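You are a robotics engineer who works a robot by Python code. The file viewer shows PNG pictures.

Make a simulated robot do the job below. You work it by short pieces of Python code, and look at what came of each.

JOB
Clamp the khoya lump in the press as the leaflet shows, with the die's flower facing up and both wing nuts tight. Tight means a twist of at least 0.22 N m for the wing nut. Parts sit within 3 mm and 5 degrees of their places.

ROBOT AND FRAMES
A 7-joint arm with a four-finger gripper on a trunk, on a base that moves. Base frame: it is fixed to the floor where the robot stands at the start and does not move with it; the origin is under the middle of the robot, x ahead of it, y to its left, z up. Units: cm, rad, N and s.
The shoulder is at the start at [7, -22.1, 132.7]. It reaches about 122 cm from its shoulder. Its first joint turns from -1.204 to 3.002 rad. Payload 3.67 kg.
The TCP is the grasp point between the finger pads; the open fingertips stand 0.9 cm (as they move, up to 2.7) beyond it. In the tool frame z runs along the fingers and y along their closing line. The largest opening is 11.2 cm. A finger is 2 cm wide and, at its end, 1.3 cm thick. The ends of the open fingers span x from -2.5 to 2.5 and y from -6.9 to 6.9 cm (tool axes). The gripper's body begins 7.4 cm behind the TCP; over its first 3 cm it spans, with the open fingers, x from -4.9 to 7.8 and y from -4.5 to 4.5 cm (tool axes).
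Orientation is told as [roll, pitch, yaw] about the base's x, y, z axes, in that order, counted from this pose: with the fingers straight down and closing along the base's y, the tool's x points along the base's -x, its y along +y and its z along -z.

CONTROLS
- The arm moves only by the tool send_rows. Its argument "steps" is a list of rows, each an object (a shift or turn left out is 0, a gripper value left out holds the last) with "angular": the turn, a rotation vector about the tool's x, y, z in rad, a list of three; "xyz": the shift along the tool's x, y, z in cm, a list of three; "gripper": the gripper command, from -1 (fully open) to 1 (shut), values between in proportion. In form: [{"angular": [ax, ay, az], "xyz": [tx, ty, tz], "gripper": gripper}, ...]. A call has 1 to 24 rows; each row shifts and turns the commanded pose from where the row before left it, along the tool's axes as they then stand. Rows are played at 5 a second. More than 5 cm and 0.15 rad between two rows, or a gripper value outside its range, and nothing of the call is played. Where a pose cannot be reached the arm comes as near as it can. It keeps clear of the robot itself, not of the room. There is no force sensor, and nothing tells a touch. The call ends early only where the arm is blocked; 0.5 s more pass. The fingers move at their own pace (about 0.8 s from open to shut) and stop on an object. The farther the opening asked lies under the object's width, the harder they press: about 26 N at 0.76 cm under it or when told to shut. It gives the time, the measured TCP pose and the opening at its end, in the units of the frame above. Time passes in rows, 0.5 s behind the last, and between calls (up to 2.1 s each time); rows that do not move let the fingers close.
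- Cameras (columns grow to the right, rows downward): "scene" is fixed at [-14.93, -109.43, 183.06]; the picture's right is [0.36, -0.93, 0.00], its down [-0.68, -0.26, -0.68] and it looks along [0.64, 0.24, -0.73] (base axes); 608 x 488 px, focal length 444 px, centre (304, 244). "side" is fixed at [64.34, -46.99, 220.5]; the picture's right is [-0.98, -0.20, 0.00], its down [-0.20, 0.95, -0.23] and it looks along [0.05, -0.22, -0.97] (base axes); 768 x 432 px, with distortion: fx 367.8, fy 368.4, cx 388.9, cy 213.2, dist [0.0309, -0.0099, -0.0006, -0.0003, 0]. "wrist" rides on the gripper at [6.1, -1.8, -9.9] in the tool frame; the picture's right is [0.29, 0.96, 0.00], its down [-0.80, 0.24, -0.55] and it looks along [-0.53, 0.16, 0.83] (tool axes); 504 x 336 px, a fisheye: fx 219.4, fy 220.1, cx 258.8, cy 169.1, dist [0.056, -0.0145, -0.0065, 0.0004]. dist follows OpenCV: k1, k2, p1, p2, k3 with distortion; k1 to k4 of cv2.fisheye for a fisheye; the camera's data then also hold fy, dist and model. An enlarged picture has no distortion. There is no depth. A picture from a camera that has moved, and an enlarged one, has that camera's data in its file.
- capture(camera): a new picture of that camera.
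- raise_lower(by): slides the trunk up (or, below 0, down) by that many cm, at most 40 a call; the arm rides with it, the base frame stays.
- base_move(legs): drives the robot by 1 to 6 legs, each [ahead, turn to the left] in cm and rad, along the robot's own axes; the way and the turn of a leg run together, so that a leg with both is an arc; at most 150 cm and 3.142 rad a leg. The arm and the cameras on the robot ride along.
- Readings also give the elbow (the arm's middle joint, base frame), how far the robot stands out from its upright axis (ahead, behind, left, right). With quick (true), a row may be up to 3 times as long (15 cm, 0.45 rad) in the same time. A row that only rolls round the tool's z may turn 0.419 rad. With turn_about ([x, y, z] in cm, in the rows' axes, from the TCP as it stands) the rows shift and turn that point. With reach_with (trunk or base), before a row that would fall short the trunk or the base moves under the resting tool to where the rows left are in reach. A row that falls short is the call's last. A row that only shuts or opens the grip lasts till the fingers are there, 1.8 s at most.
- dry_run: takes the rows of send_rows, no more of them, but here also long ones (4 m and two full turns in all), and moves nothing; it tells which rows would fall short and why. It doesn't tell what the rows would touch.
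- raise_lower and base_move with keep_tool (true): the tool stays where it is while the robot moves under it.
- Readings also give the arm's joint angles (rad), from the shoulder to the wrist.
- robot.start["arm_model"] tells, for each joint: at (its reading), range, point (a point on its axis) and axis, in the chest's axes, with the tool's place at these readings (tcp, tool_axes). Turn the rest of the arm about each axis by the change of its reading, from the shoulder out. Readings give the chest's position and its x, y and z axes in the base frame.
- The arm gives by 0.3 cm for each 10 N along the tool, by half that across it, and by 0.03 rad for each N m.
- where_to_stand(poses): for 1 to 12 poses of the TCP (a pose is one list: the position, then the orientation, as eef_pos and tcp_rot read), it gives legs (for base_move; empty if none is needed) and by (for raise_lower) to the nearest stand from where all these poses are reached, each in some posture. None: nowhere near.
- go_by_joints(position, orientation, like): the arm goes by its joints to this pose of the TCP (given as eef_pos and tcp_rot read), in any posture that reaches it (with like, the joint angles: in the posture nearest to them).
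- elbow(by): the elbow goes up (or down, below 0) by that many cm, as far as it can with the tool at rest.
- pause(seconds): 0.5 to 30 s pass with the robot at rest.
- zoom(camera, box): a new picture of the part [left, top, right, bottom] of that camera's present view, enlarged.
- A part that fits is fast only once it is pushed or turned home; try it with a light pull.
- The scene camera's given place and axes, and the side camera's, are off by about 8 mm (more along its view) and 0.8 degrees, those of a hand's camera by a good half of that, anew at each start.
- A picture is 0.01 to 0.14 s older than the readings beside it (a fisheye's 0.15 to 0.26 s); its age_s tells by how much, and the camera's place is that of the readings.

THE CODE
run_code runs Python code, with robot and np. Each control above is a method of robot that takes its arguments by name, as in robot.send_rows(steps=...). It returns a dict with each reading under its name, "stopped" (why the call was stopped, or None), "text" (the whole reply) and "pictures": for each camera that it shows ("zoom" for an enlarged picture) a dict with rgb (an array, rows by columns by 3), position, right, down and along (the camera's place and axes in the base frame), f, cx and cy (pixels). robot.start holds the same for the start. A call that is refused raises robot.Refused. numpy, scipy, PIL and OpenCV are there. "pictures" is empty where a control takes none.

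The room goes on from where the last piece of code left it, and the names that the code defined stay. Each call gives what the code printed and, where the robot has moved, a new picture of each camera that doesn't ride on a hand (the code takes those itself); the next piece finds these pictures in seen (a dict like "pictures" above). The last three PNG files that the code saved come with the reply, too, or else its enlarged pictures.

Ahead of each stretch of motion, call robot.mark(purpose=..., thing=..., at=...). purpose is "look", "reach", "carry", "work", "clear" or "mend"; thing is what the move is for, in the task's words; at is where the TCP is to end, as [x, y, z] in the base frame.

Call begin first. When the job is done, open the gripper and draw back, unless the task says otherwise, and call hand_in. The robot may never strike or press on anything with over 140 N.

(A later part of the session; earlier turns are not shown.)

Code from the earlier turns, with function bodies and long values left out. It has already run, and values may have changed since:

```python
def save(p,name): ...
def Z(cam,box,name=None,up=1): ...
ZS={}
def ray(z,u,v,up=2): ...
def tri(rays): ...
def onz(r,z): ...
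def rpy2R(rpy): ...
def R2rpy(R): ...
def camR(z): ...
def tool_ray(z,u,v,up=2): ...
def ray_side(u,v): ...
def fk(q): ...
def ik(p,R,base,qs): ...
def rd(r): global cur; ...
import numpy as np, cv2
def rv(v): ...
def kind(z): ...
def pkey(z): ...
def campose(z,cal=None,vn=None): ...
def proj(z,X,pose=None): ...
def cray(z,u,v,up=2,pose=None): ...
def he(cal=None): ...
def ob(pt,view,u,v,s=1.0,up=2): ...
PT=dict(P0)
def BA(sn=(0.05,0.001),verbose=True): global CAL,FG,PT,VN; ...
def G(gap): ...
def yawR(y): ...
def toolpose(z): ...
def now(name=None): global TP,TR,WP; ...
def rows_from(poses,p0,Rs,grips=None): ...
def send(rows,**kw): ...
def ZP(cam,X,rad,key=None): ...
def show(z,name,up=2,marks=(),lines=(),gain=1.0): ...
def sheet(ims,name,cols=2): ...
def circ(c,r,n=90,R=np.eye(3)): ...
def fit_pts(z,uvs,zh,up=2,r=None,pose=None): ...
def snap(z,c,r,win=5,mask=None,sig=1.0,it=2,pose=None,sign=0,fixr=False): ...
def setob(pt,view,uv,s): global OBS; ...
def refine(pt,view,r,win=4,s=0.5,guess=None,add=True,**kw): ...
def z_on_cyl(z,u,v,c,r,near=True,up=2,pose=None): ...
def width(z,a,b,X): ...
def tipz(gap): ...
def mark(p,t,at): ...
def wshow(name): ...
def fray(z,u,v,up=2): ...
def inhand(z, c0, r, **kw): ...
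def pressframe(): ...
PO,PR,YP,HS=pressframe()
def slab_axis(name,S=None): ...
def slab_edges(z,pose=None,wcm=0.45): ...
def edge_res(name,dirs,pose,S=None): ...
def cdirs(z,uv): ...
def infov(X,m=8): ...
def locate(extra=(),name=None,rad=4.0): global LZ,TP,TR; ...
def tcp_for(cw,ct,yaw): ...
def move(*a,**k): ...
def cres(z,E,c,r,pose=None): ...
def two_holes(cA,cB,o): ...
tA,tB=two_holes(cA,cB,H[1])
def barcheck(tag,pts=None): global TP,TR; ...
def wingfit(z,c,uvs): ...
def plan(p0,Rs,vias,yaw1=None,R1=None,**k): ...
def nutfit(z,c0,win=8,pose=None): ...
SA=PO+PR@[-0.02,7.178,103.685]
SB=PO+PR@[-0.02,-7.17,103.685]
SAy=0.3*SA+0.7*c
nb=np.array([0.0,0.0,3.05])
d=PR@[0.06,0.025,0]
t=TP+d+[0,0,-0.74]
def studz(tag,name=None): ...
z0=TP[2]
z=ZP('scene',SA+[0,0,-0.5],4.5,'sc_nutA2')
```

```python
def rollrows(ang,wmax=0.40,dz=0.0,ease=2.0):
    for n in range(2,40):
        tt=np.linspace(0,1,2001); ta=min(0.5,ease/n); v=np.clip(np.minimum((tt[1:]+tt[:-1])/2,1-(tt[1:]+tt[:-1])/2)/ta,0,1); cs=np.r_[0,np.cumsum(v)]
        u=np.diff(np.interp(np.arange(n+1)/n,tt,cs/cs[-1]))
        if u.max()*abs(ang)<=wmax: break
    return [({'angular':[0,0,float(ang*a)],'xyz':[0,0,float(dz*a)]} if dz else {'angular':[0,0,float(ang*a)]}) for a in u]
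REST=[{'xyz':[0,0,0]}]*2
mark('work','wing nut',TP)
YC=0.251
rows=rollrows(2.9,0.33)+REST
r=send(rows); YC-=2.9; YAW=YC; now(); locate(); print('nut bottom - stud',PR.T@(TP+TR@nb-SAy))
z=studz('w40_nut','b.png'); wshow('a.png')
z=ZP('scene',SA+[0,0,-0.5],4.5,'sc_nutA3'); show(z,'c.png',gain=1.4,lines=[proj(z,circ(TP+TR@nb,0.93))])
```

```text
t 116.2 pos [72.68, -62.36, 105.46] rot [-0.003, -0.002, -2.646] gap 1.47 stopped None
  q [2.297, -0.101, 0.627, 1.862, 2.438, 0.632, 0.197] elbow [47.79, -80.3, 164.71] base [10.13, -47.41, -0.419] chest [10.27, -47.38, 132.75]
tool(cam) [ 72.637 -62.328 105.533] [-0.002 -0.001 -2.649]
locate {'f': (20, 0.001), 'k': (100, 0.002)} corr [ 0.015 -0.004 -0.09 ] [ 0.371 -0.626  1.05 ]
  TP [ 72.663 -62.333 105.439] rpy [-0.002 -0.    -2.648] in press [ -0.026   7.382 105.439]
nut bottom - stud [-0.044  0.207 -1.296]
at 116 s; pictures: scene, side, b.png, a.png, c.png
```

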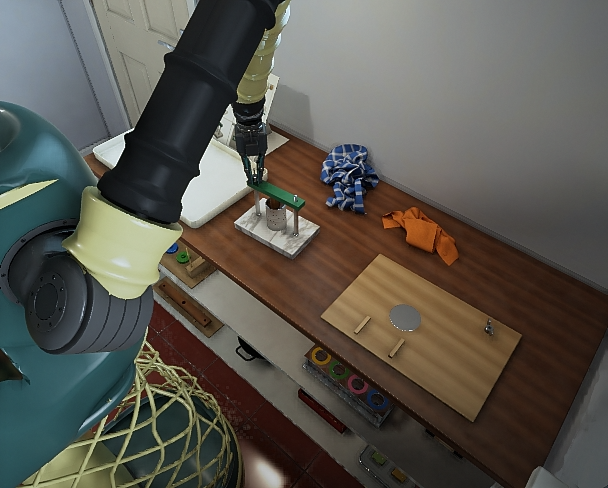

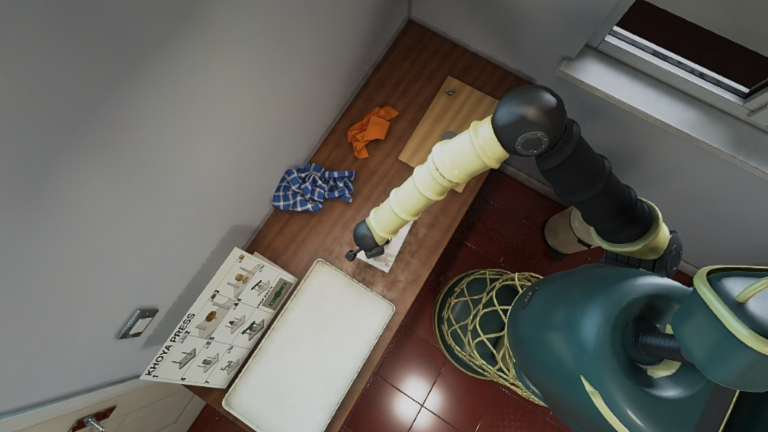

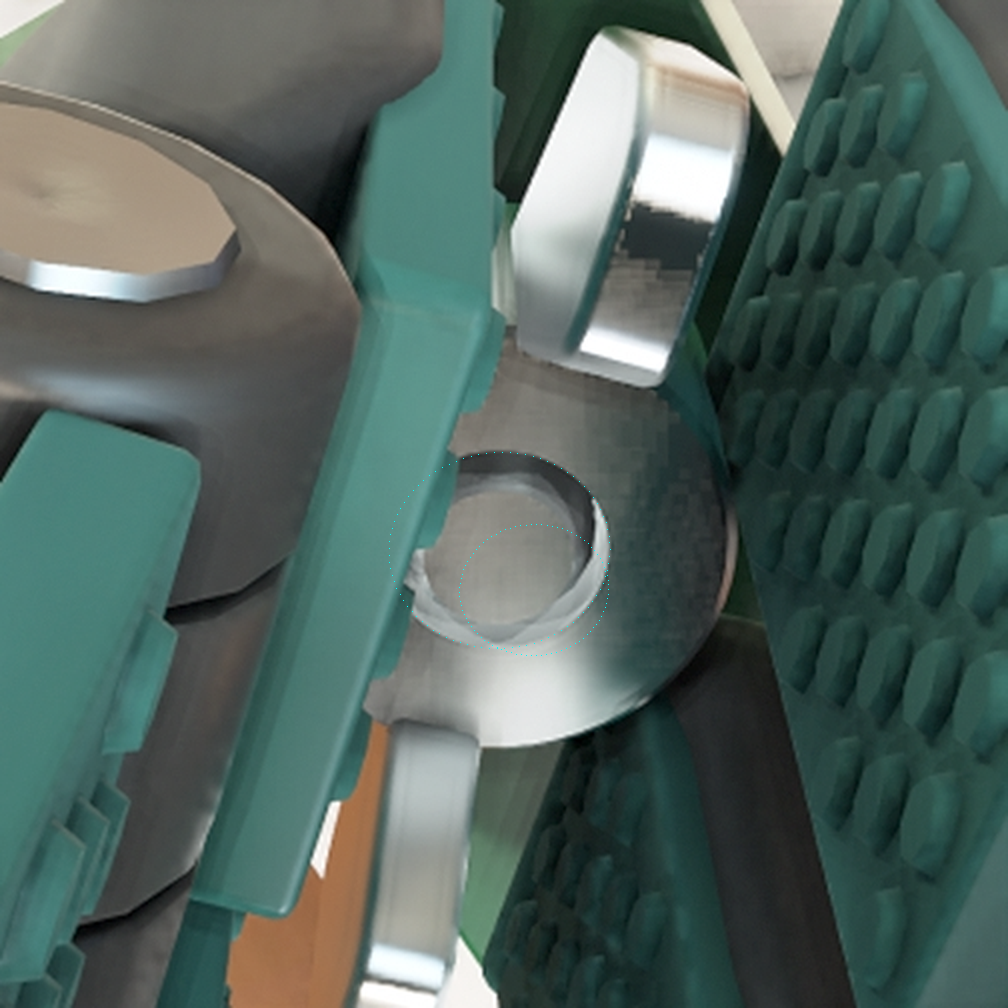

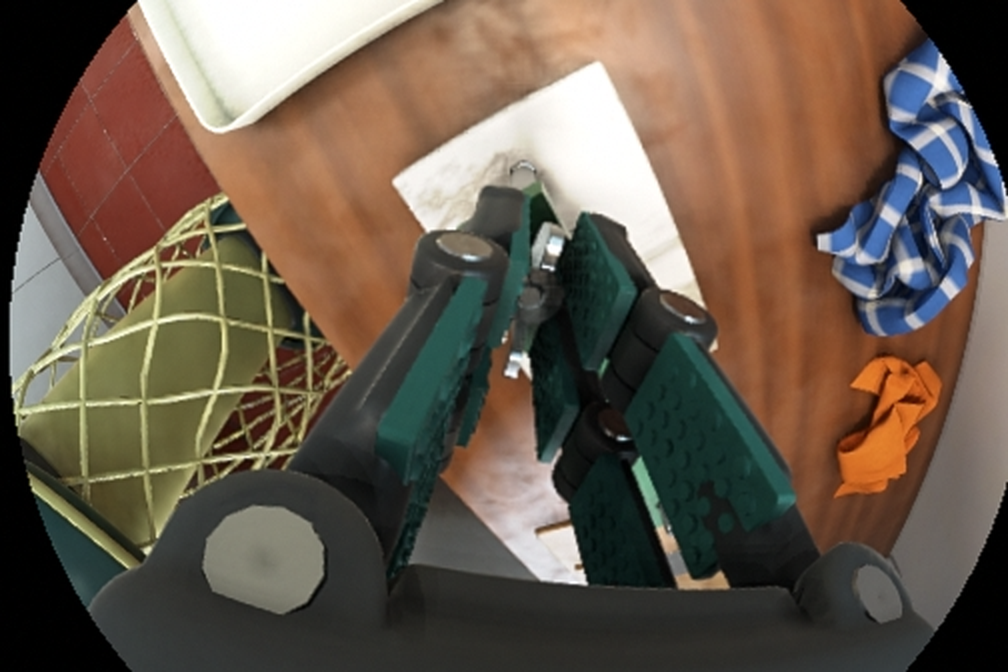

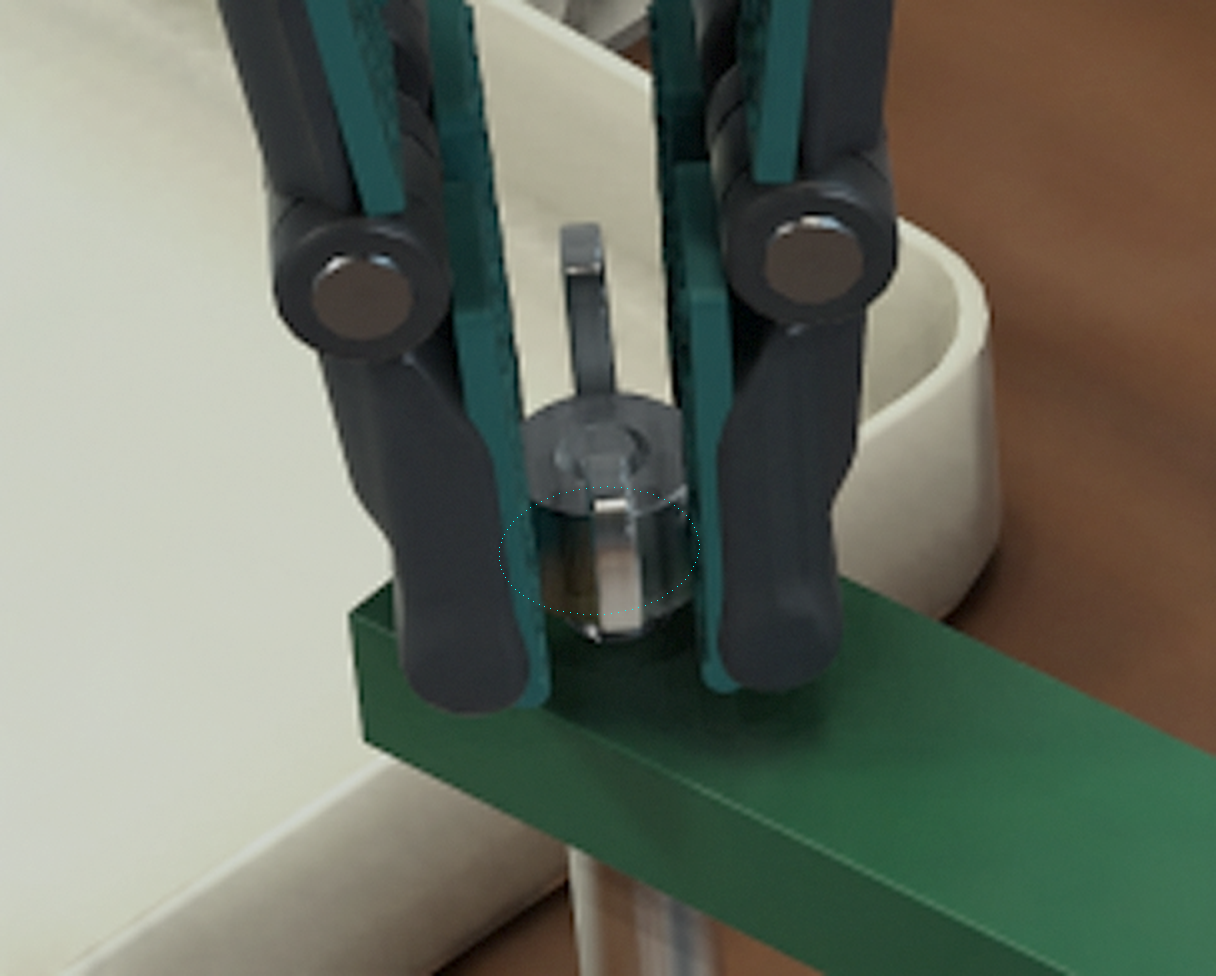

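```python
def press_shift():
    out=[]
    for cam,X in (('scene',PO+PR@[-6.9,-10.9,88.7]),('scene',PO+PR@[6.9,-10.9,88.7]),('scene',PO+PR@[6.9,8,88.7])):
        z=ZP(cam,X,5); E=slab_edges(z)
        for nm in 'ka':
            uv=np.array([e[1] for e in E if e[0]==nm])
            if len(uv)>5: out.append((nm,len(uv),round(float(np.median(edge_res(nm,cdirs(z,uv),campose(z)))),3)))
    z=ZP('scene',SB,3); c,rr,e,E=snap(z,PT['postB_top'],0.295,4,sign=-1); print('press check',out,'studB',PR.T@(c-PO),round(rr,3),round(e,3))
press_shift()
rows=rollrows(2.93,0.36)+REST
print(robot.dry_run(steps=rows)['text'])
mark('work','wing nut',TP)
r=send(rows); YC-=2.93; YAW=YC; now(); locate(); print('nut bottom - stud',PR.T@(TP+TR@nb-SAy))
z=studz('w41_nut','b.png'); wshow('a.png'); press_shift()
```

```text
press check [('k', 34, -0.044), ('k', 10, -0.06), ('a', 15, -0.007)] studB [  0.03   -7.154 103.685] 0.296 0.004
every row is in reach
t 118.9 pos [72.59, -62.29, 105.39] rot [0.002, 0.003, 0.703] gap 1.47 stopped None
  q [2.368, -0.215, 0.527, 1.859, 2.71, 0.559, 2.916] elbow [47.36, -74.02, 166.57] base [10.13, -47.41, -0.419] chest [10.27, -47.36, 132.75]
tool(cam) [ 72.609 -62.429 105.302] [0.003 0.004 0.702]
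locate {'f': (66, -0.0), 'a': (10, 0.0), 'k': (106, -0.001)} corr [ 0.033 -0.059  0.052] [-0.736 -0.691 -0.008]
  TP [ 72.649 -62.496 105.353] rpy [0.002 0.004 0.702] in press [  0.005   7.222 105.353]
nut bottom - stud [-0.02   0.036 -1.382]
press check [('k', 34, -0.044), ('k', 10, -0.059), ('a', 15, -0.007)] studB [  0.03   -7.155 103.685] 0.296 0.004
at 119 s; pictures: scene, side, b.png, a.png
```

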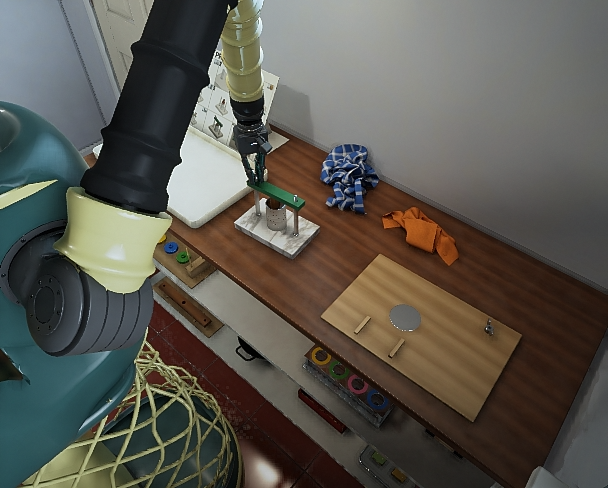

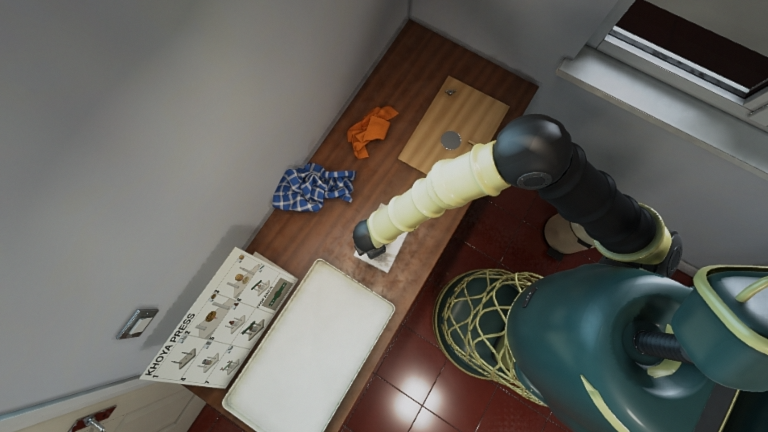

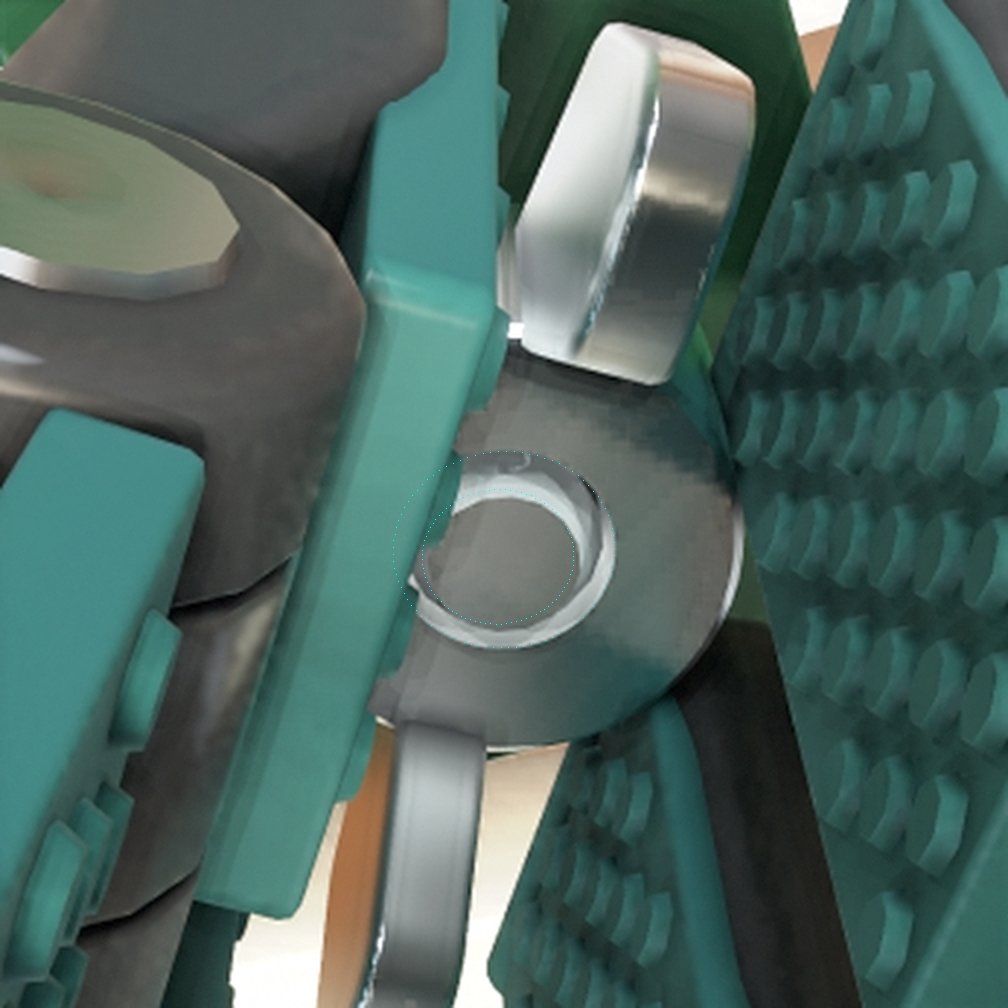

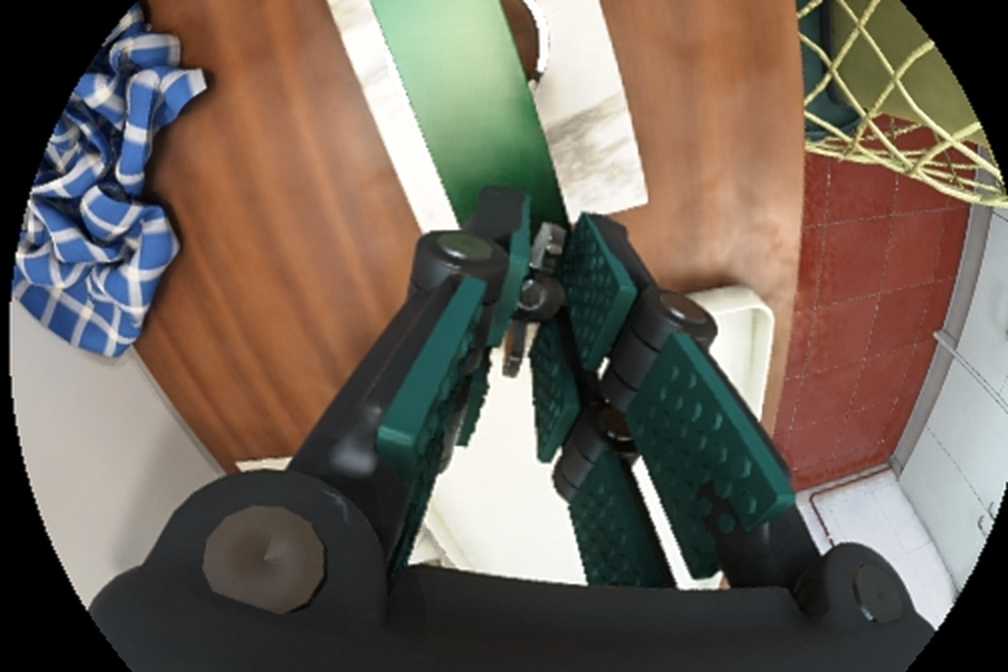

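```python
print(robot.dry_run(steps=[{'angular':[0,0,-np.pi/4]}]*8+[{'angular':[0,0,np.pi/4*0.999]}]*8)['text'])
rows=[{'gripper':G(5.6)}]+rollrows(-2*np.pi,0.41)+REST[:1]
print(len(rows),robot.dry_run(steps=rows)['text'])
```

```text
every row is in reach
20 every row is in reach
at 119 s; pictures: scene, side
```

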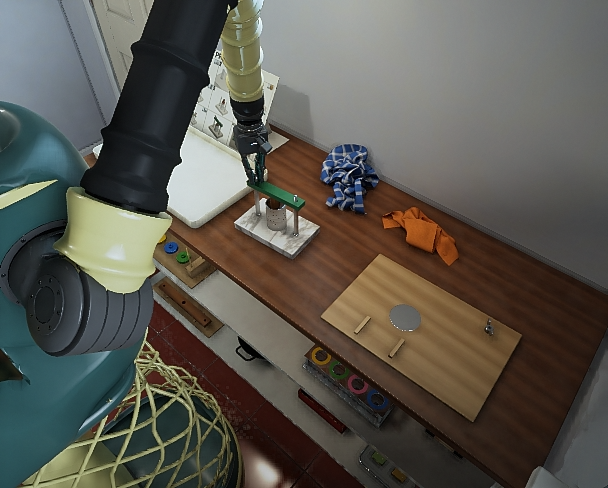

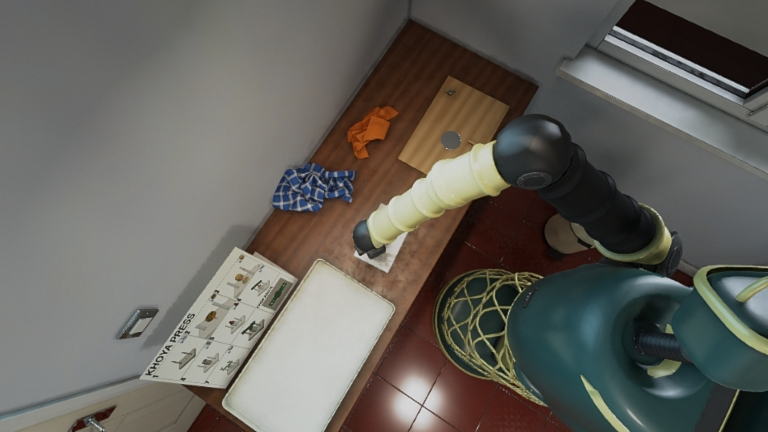

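```python
mark('work','wing nut',TP)
r=send(rows); YC+=2*np.pi; YAW=YC; now(); locate()
def opennut(tag,zguess=1.65,name='b.png'):
    z=ZP('wrist',TP+TR@[0,0,zguess],2.8,tag); H=he()
    c,rr,e,E=snap(z,[0,0,zguess],0.935,14,pose=H,it=4); ch=H[1]+(c-H[1])*0.935/rr
    show(z,name,lines=[E],gain=1.3); print('hub',c,rr,e,'->',ch); return z,ch
z,ch=opennut('w42_nut'); print('stud in tool',TR.T@(SAy-TP))
z=ZP('scene',SA+[0,0,-0.5],4.5,'sc_nutA4'); show(z,'c.png',gain=1.4)
```

```text
t 123.5 pos [72.71, -62.38, 105.22] rot [0.003, 0.001, 0.701] gap 5.56 stopped None
  q [1.824, 0.276, 1.182, 1.864, 1.726, 1.201, -2.752] elbow [48.64, -100.62, 144.02] base [10.13, -47.41, -0.419] chest [10.31, -47.4, 132.78]
tool(cam) [ 72.642 -62.57  105.223] [ 0.004 -0.001  0.7  ]
locate {'f': (65, -0.001), 'a': (39, 0.004), 'k': (84, -0.001)} corr [ 0.022 -0.029 -0.029] [-0.498 -0.672 -0.445]
  TP [ 72.673 -62.606 105.194] rpy [ 0.003 -0.001  0.699] in press [  0.058   7.122 105.194]
hub [-0.03   0.063  1.65 ] 0.9425640461185211 0.011471486158321366 -> [0.013 0.047 1.565]
stud in tool [-0.02   0.064  1.509]
at 124 s; pictures: scene, side, b.png, c.png
```

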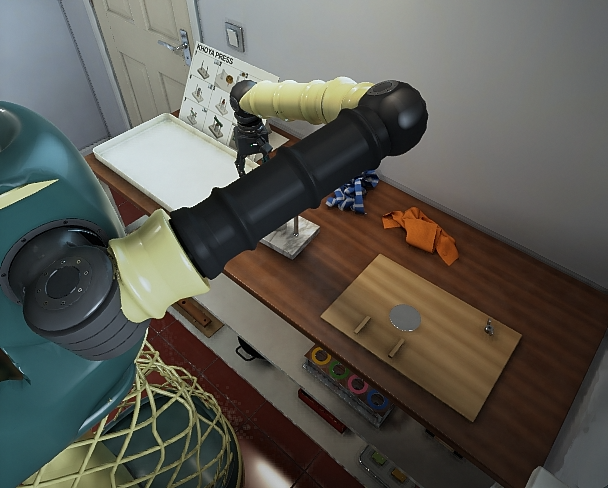

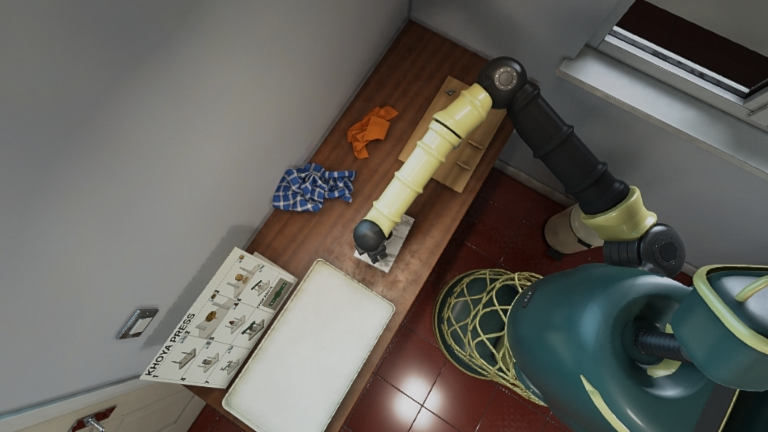

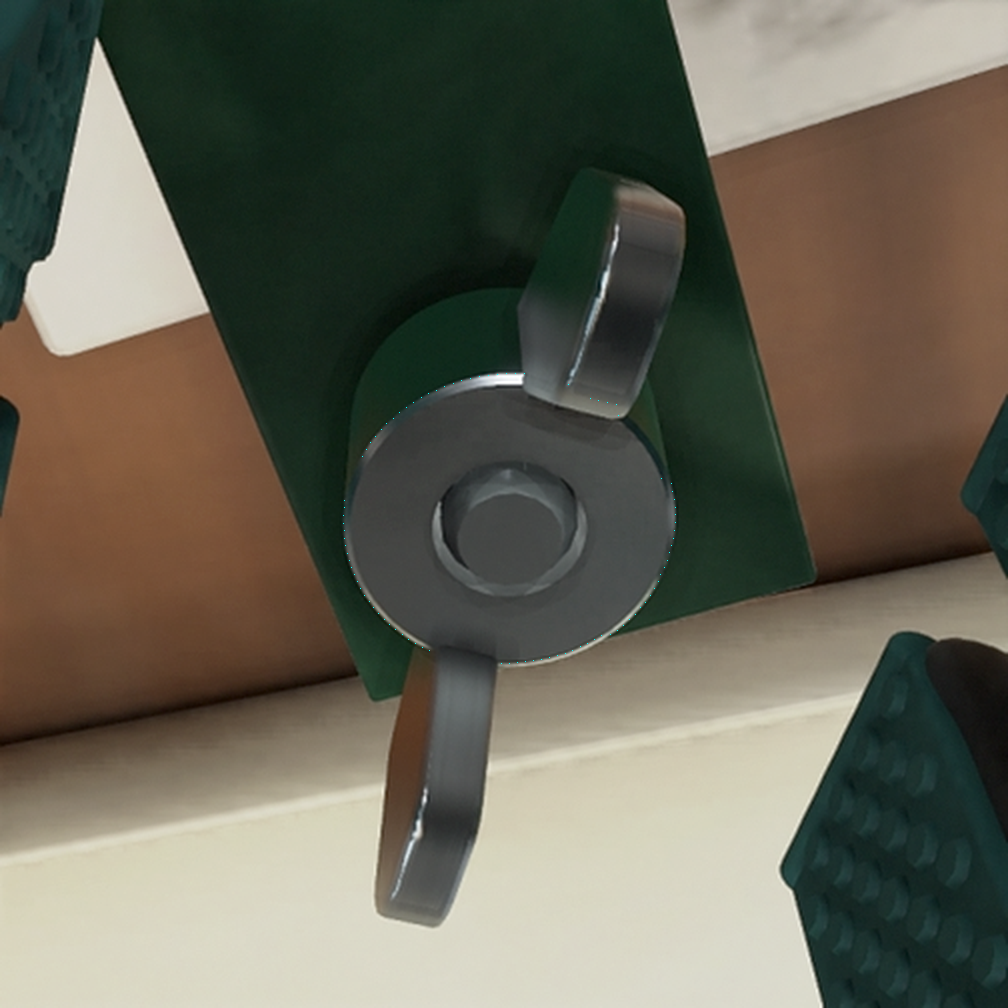

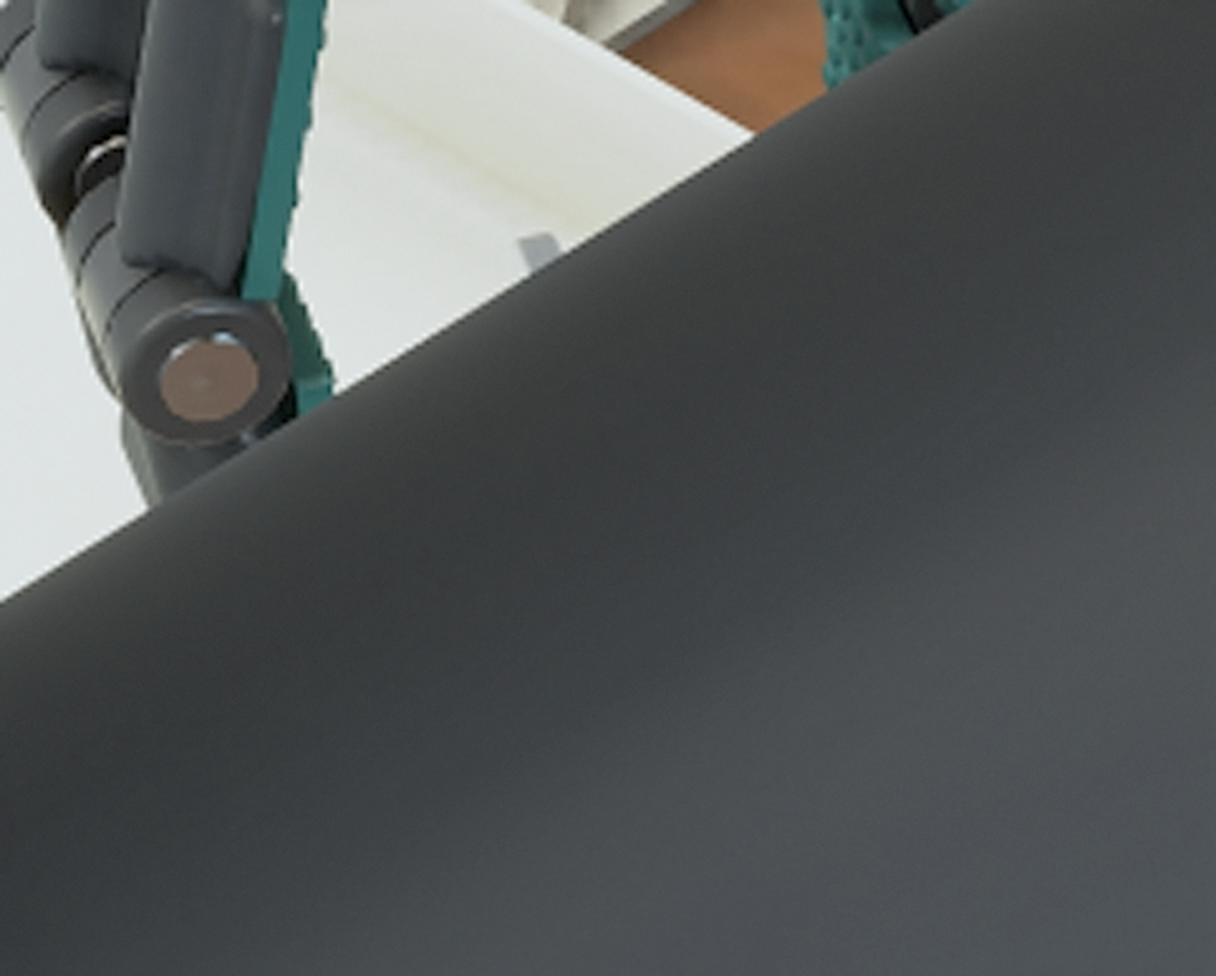

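```python
def protr(tag,name='b.png',zt=None):
    H=he(); z=ZP('wrist',TP+TR@[0,0,1.7],2.6,tag); show(z,name,gain=1.3); return z
rows=[{'gripper':G(0.6)}]+rollrows(2*np.pi,0.40,dz=0.10)+REST
print(len(rows),robot.dry_run(steps=rows)['text'])
mark('work','wing nut',TP+[0,0,-0.1])
try: r=send(rows)
except robot.Refused as e:
    print('refused',e); r=send([{'gripper':G(0.6)}]+rollrows(2*np.pi,0.40)+REST)
YC-=2*np.pi; YAW=YC; now(); locate()
z=protr('w43_nut'); press_shift()
z=ZP('scene',SA+[0,0,-0.5],4.5,'sc_nutA5'); show(z,'c.png',gain=1.4)
```

```text
21 every row is in reach
t 128.4 pos [72.65, -62.28, 105.02] rot [0.004, 0.003, 0.701] gap 1.47 stopped None
  q [2.354, -0.197, 0.539, 1.861, 2.665, 0.562, 2.957] elbow [47.52, -74.9, 166.41] base [10.13, -47.41, -0.419] chest [10.29, -47.38, 132.75]
tool(cam) [ 72.764 -62.428 105.009] [0.005 0.003 0.698]
locate {'f': (66, -0.003), 'a': (10, 0.001), 'k': (107, -0.001)} corr [-0.098 -0.071  0.063] [-0.656  1.124 -2.196]
  TP [ 72.667 -62.513 105.065] rpy [0.005 0.004 0.696] in press [  0.027   7.21  105.065]
press check [('k', 34, -0.043), ('k', 10, -0.058), ('a', 15, -0.008)] studB [  0.03   -7.154 103.685] 0.296 0.004
at 128 s; pictures: scene, side, b.png, c.png
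```

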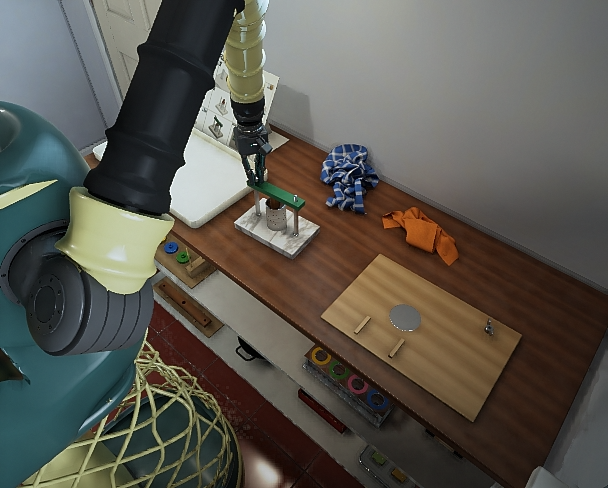

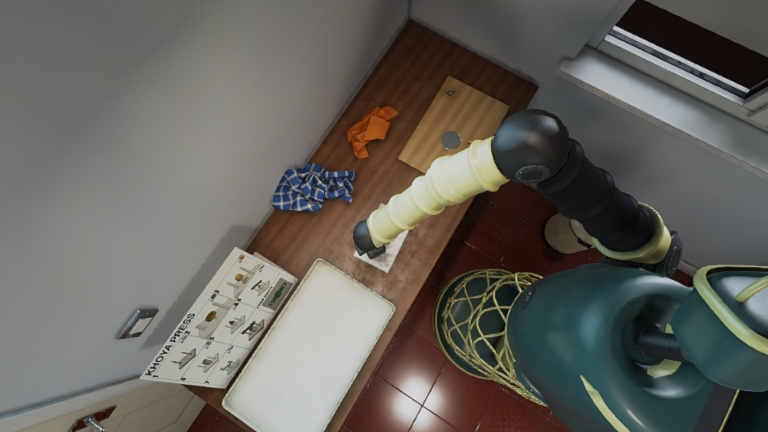

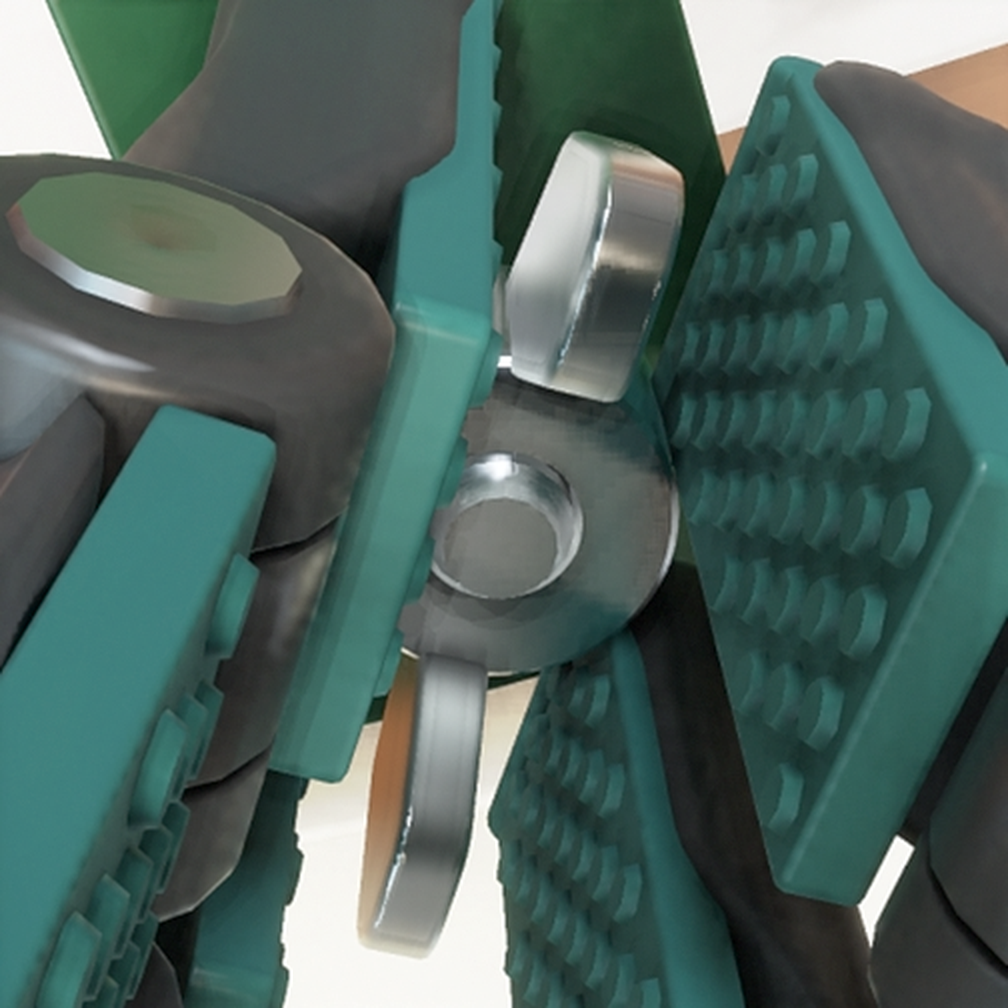

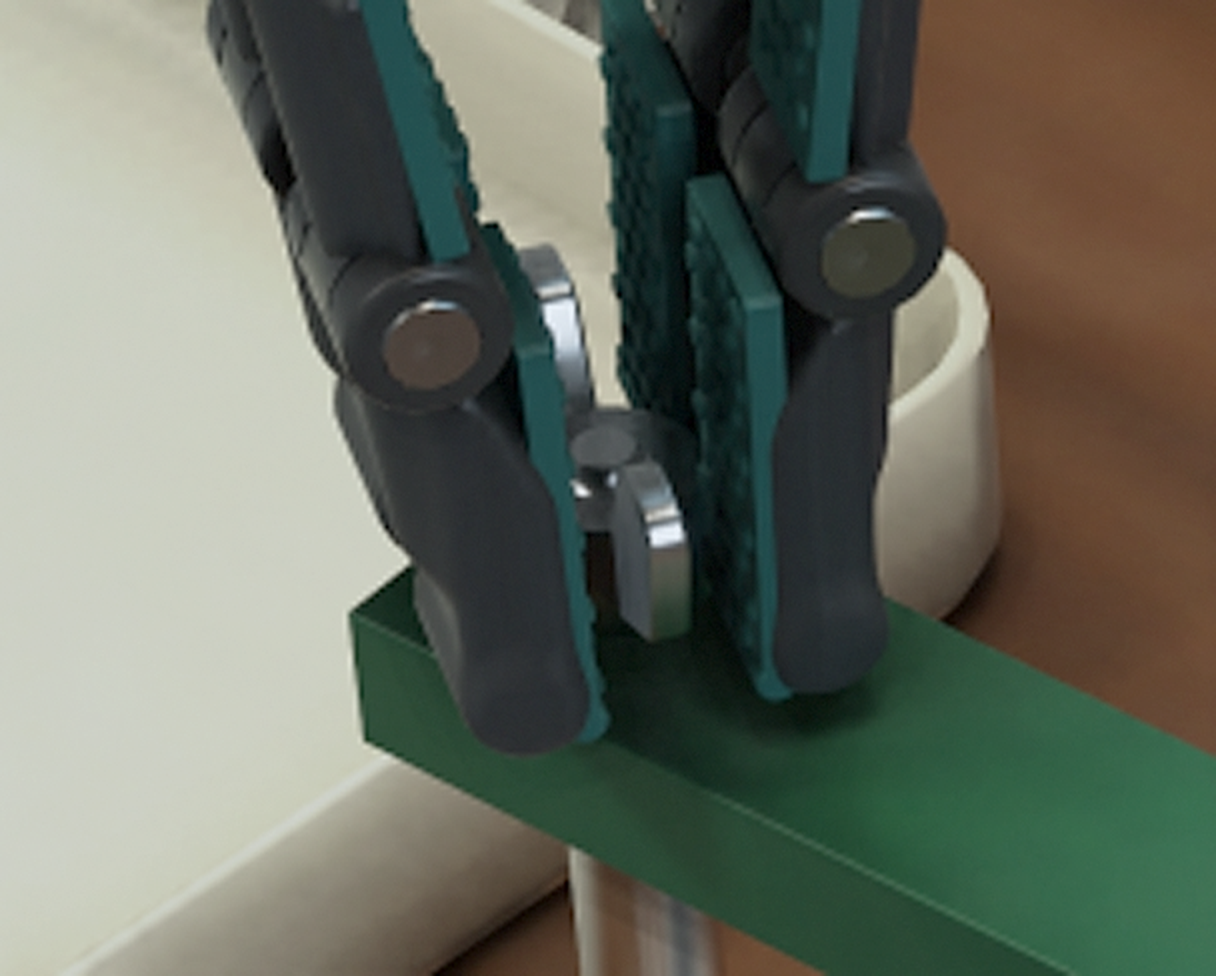

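```python
mark('work','wing nut',TP)
r=send([{'gripper':G(5.6)}]+rollrows(-2*np.pi,0.41)+REST[:1]); YC+=2*np.pi; YAW=YC; now(); locate()
z,ch=opennut('w44_nut',1.62); print('stud in tool',TR.T@(SAy-TP))
def protrusion(z,ch,uv=None):
    H=he(); cs0=ch-[0,0,0.25] if uv is None else onz(cray(z,*uv,2,H),ch[2]-0.25)
    c,rr,e,E=snap(z,cs0,0.295,4,pose=H); d=c-H[1]
    k=((ch-H[1])[:2]@d[:2])/(d[:2]@d[:2]); top=H[1]+k*d
    print('stud top',top,'r',round(rr*k,4),'e',round(e,4),'protrusion',ch[2]-top[2]); return E
E=protrusion(z,ch); show(z,'b.png',lines=[E],gain=1.4)
z42=ZS['w42_nut']; protrusion(z42,np.array([0.013,0.047,1.565]),(511,538));
```

```text
t 133.3 pos [72.47, -62.42, 105.01] rot [0.001, 0.003, 0.701] gap 5.61 stopped None
  q [1.819, 0.278, 1.187, 1.864, 1.723, 1.208, -2.752] elbow [48.92, -100.61, 143.81] base [10.13, -47.41, -0.419] chest [10.24, -47.24, 132.6]
tool(cam) [ 72.653 -62.474 105.066] [ 0.002 -0.     0.701]
locate {'f': (66, 0.0), 'a': (40, 0.002), 'k': (84, -0.001)} corr [-0.054 -0.062 -0.02 ] [-0.936  0.523 -0.525]
  TP [ 72.597 -62.547 105.039] rpy [0.002 0.001 0.7  ] in press [ -0.032   7.158 105.039]
hub [-0.05  -0.014  1.62 ] 0.9465247001229796 0.00793733050125688 -> [ 0.016 -0.037  1.492]
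stud in tool [-0.044 -0.028  1.354]
stud top [ 0.022 -0.021  1.209] r 0.3024 e 0.013 protrusion 0.2825611406937103
stud top [0.014 0.05  1.395] r 0.2959 e 0.0104 protrusion 0.1696243273119653
at 133 s; pictures: scene, side, b.png
```

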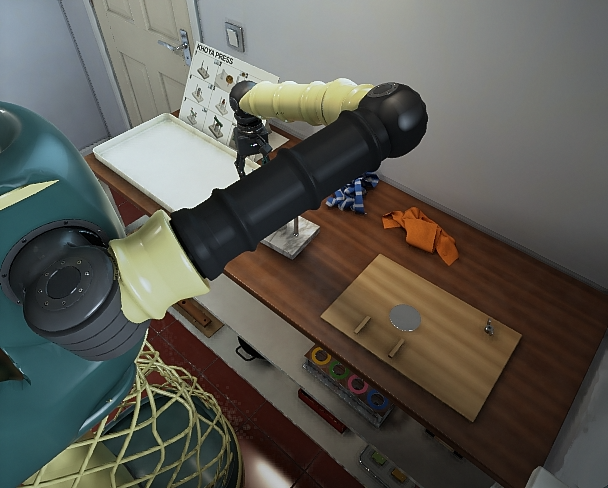

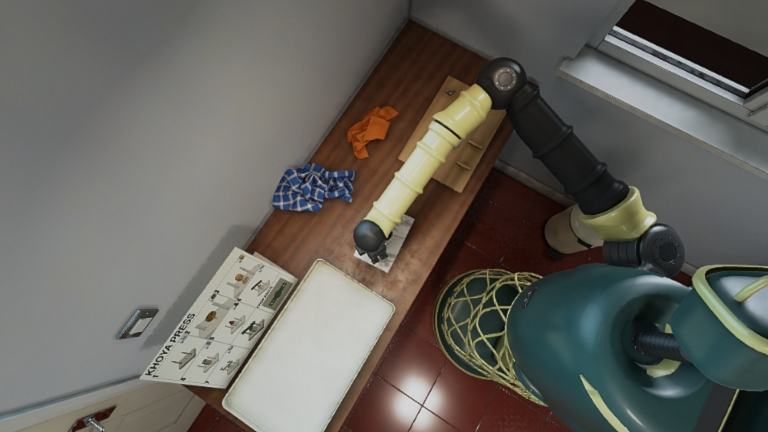

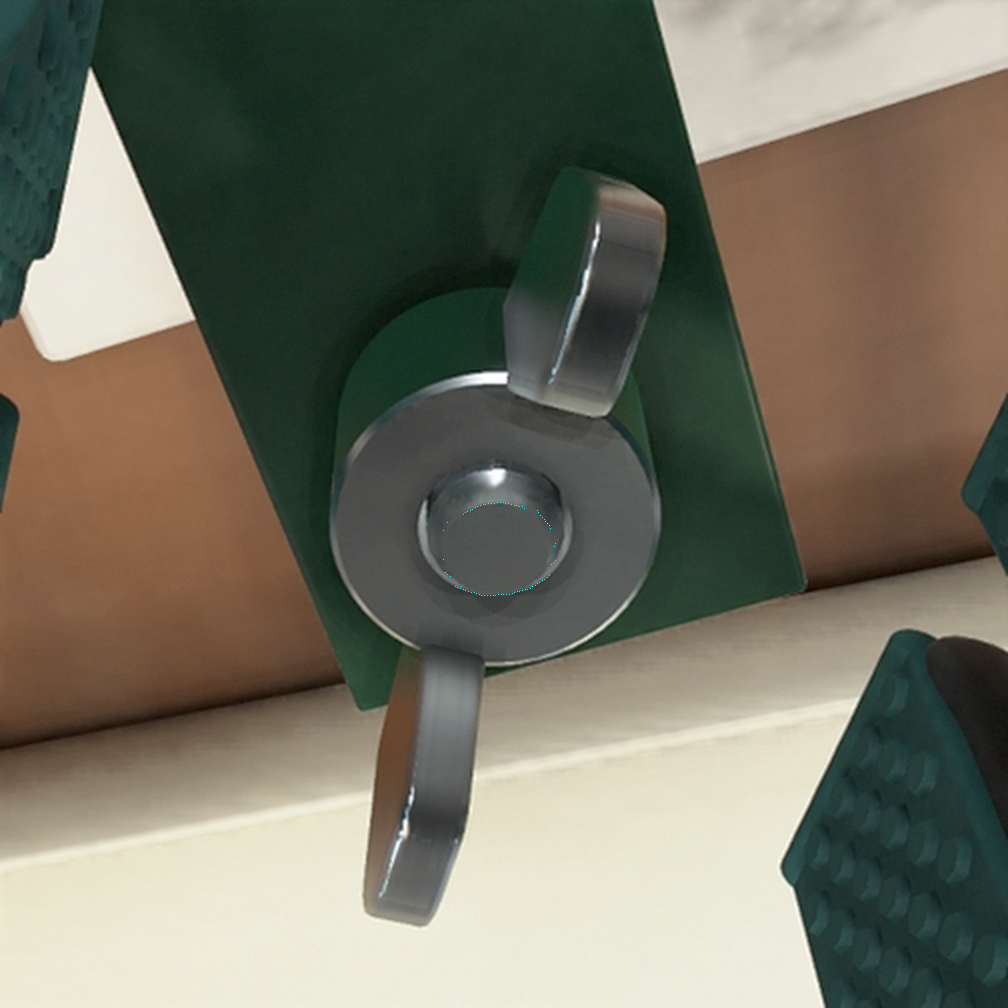

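```python
H=he()
def nutgap(z,top_uv,bot_uv,corners):
    # hub top from its flat face edge, hub foot from its near edge, bar top from its width
    c,rr,e=fit_pts(z,top_uv,1.5,pose=H); return c,rr
zz=ZP('wrist',TP+TR@[0,0,2.2],1.7,'w44_b'); show(zz,'a.png',gain=1.8)
# bar top from its two long edges and from the end corners
for zb in (3.0,3.1,3.2):
    A=onz(cray(z,358,711,2,H),zb); B=onz(cray(z,806,590,2,H),zb); print(zb,np.linalg.norm(A-B),np.linalg.norm(((A+B)/2)[:2]-[-0.02,-0.03]))
for zt in (1.5,1.55,1.6):
    c,rr,e=fit_pts(z,[(495,371),(330,520),(661,520),(495,665)],zt,pose=H); print(zt,c,rr,'foot',z_on_cyl(z,495,287,c,rr,pose=H))
# the same measure on the nut lying on the board, and the bar's size in the hand
z33=ZS['w33_nut']
for zt in (1.89,1.93):
    c,rr,e=fit_pts(z33,[(495,375),(342,520),(649,515),(500,652)],zt,pose=H); print('board',zt,c,rr,'foot',z_on_cyl(z33,490,302,c,rr,pose=H))
zB=ZS['w29_B']; A=onz(cray(zB,797-756,536,1.5,H),1.488); B=onz(cray(zB,1320-756,630,1.5,H),1.488); print('bar width',np.linalg.norm(A-B),np.linalg.norm((A+B)/2-tB))
```

```text
3.0 3.118266881214873 1.847944711624362
3.1 3.1444699217896437 1.9095088243434846
3.2 3.170672962364413 1.9711621099420296
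1.5 [ 0.023 -0.036  1.5  ] 0.9352169177350877 foot 2.6847450087499762
1.55 [-0.003 -0.027  1.55 ] 0.9397129788671031 foot 2.7404408422029576
1.6 [-0.028 -0.017  1.6  ] 0.944209039986102 foot 2.7961366779638954
board 1.89 [ 0.094 -0.062  1.89 ] 0.9392256630521778 foot 3.051797270667178
board 1.93 [ 0.075 -0.055  1.93 ] 0.9427073711161689 foot 3.0961042577889053
bar width 3.1615948355525627 1.9438354692181965
at 133 s; pictures: a.png
```

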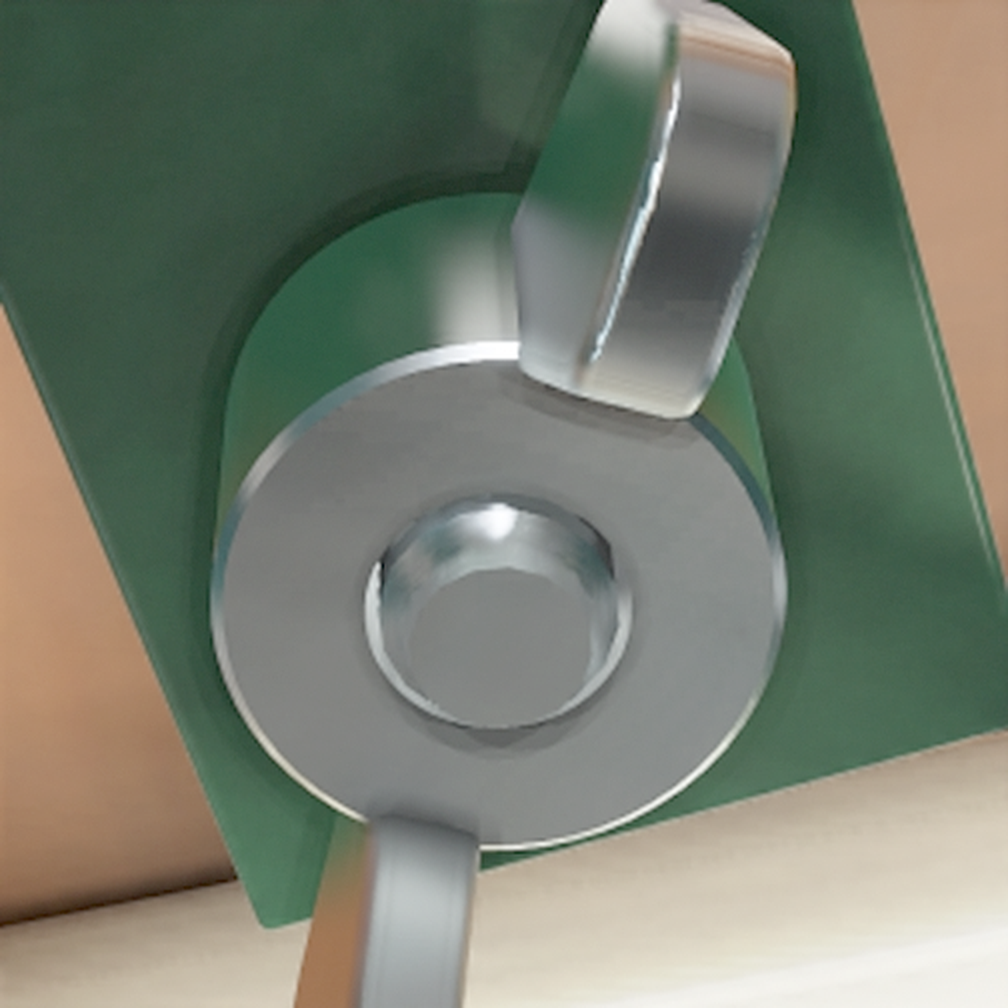

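```python
def wing_angle(tag,zt,name=None):
    z=ZP('wrist',TP+TR@[0,0,zt],2.6,tag)
    if name: show(z,name,gain=1.3)
    return z
mark('work','wing nut',TP+[0,0,-0.1])
r=send([{'gripper':G(0.6)}]+rollrows(2*np.pi,0.40,dz=0.08)+REST[:1]); YC-=2*np.pi; YAW=YC; now()
z=wing_angle('w45_nut',1.7,'a.png')
z=ZP('scene',SA+[0,0,-0.5],4.5,'sc_nutA6'); show(z,'c.png',gain=1.4)
```

```text
t 137.9 pos [72.64, -62.48, 104.92] rot [0.001, 0.005, 0.705] gap 1.5 stopped None
  q [2.337, -0.173, 0.562, 1.861, 2.594, 0.576, 3.009] elbow [47.52, -76.73, 165.68] base [10.13, -47.41, -0.419] chest [10.35, -47.37, 132.66]
tool(cam) [ 72.739 -62.433 104.911] [0.003 0.002 0.704]
at 138 s; pictures: scene, side, a.png, c.png
```

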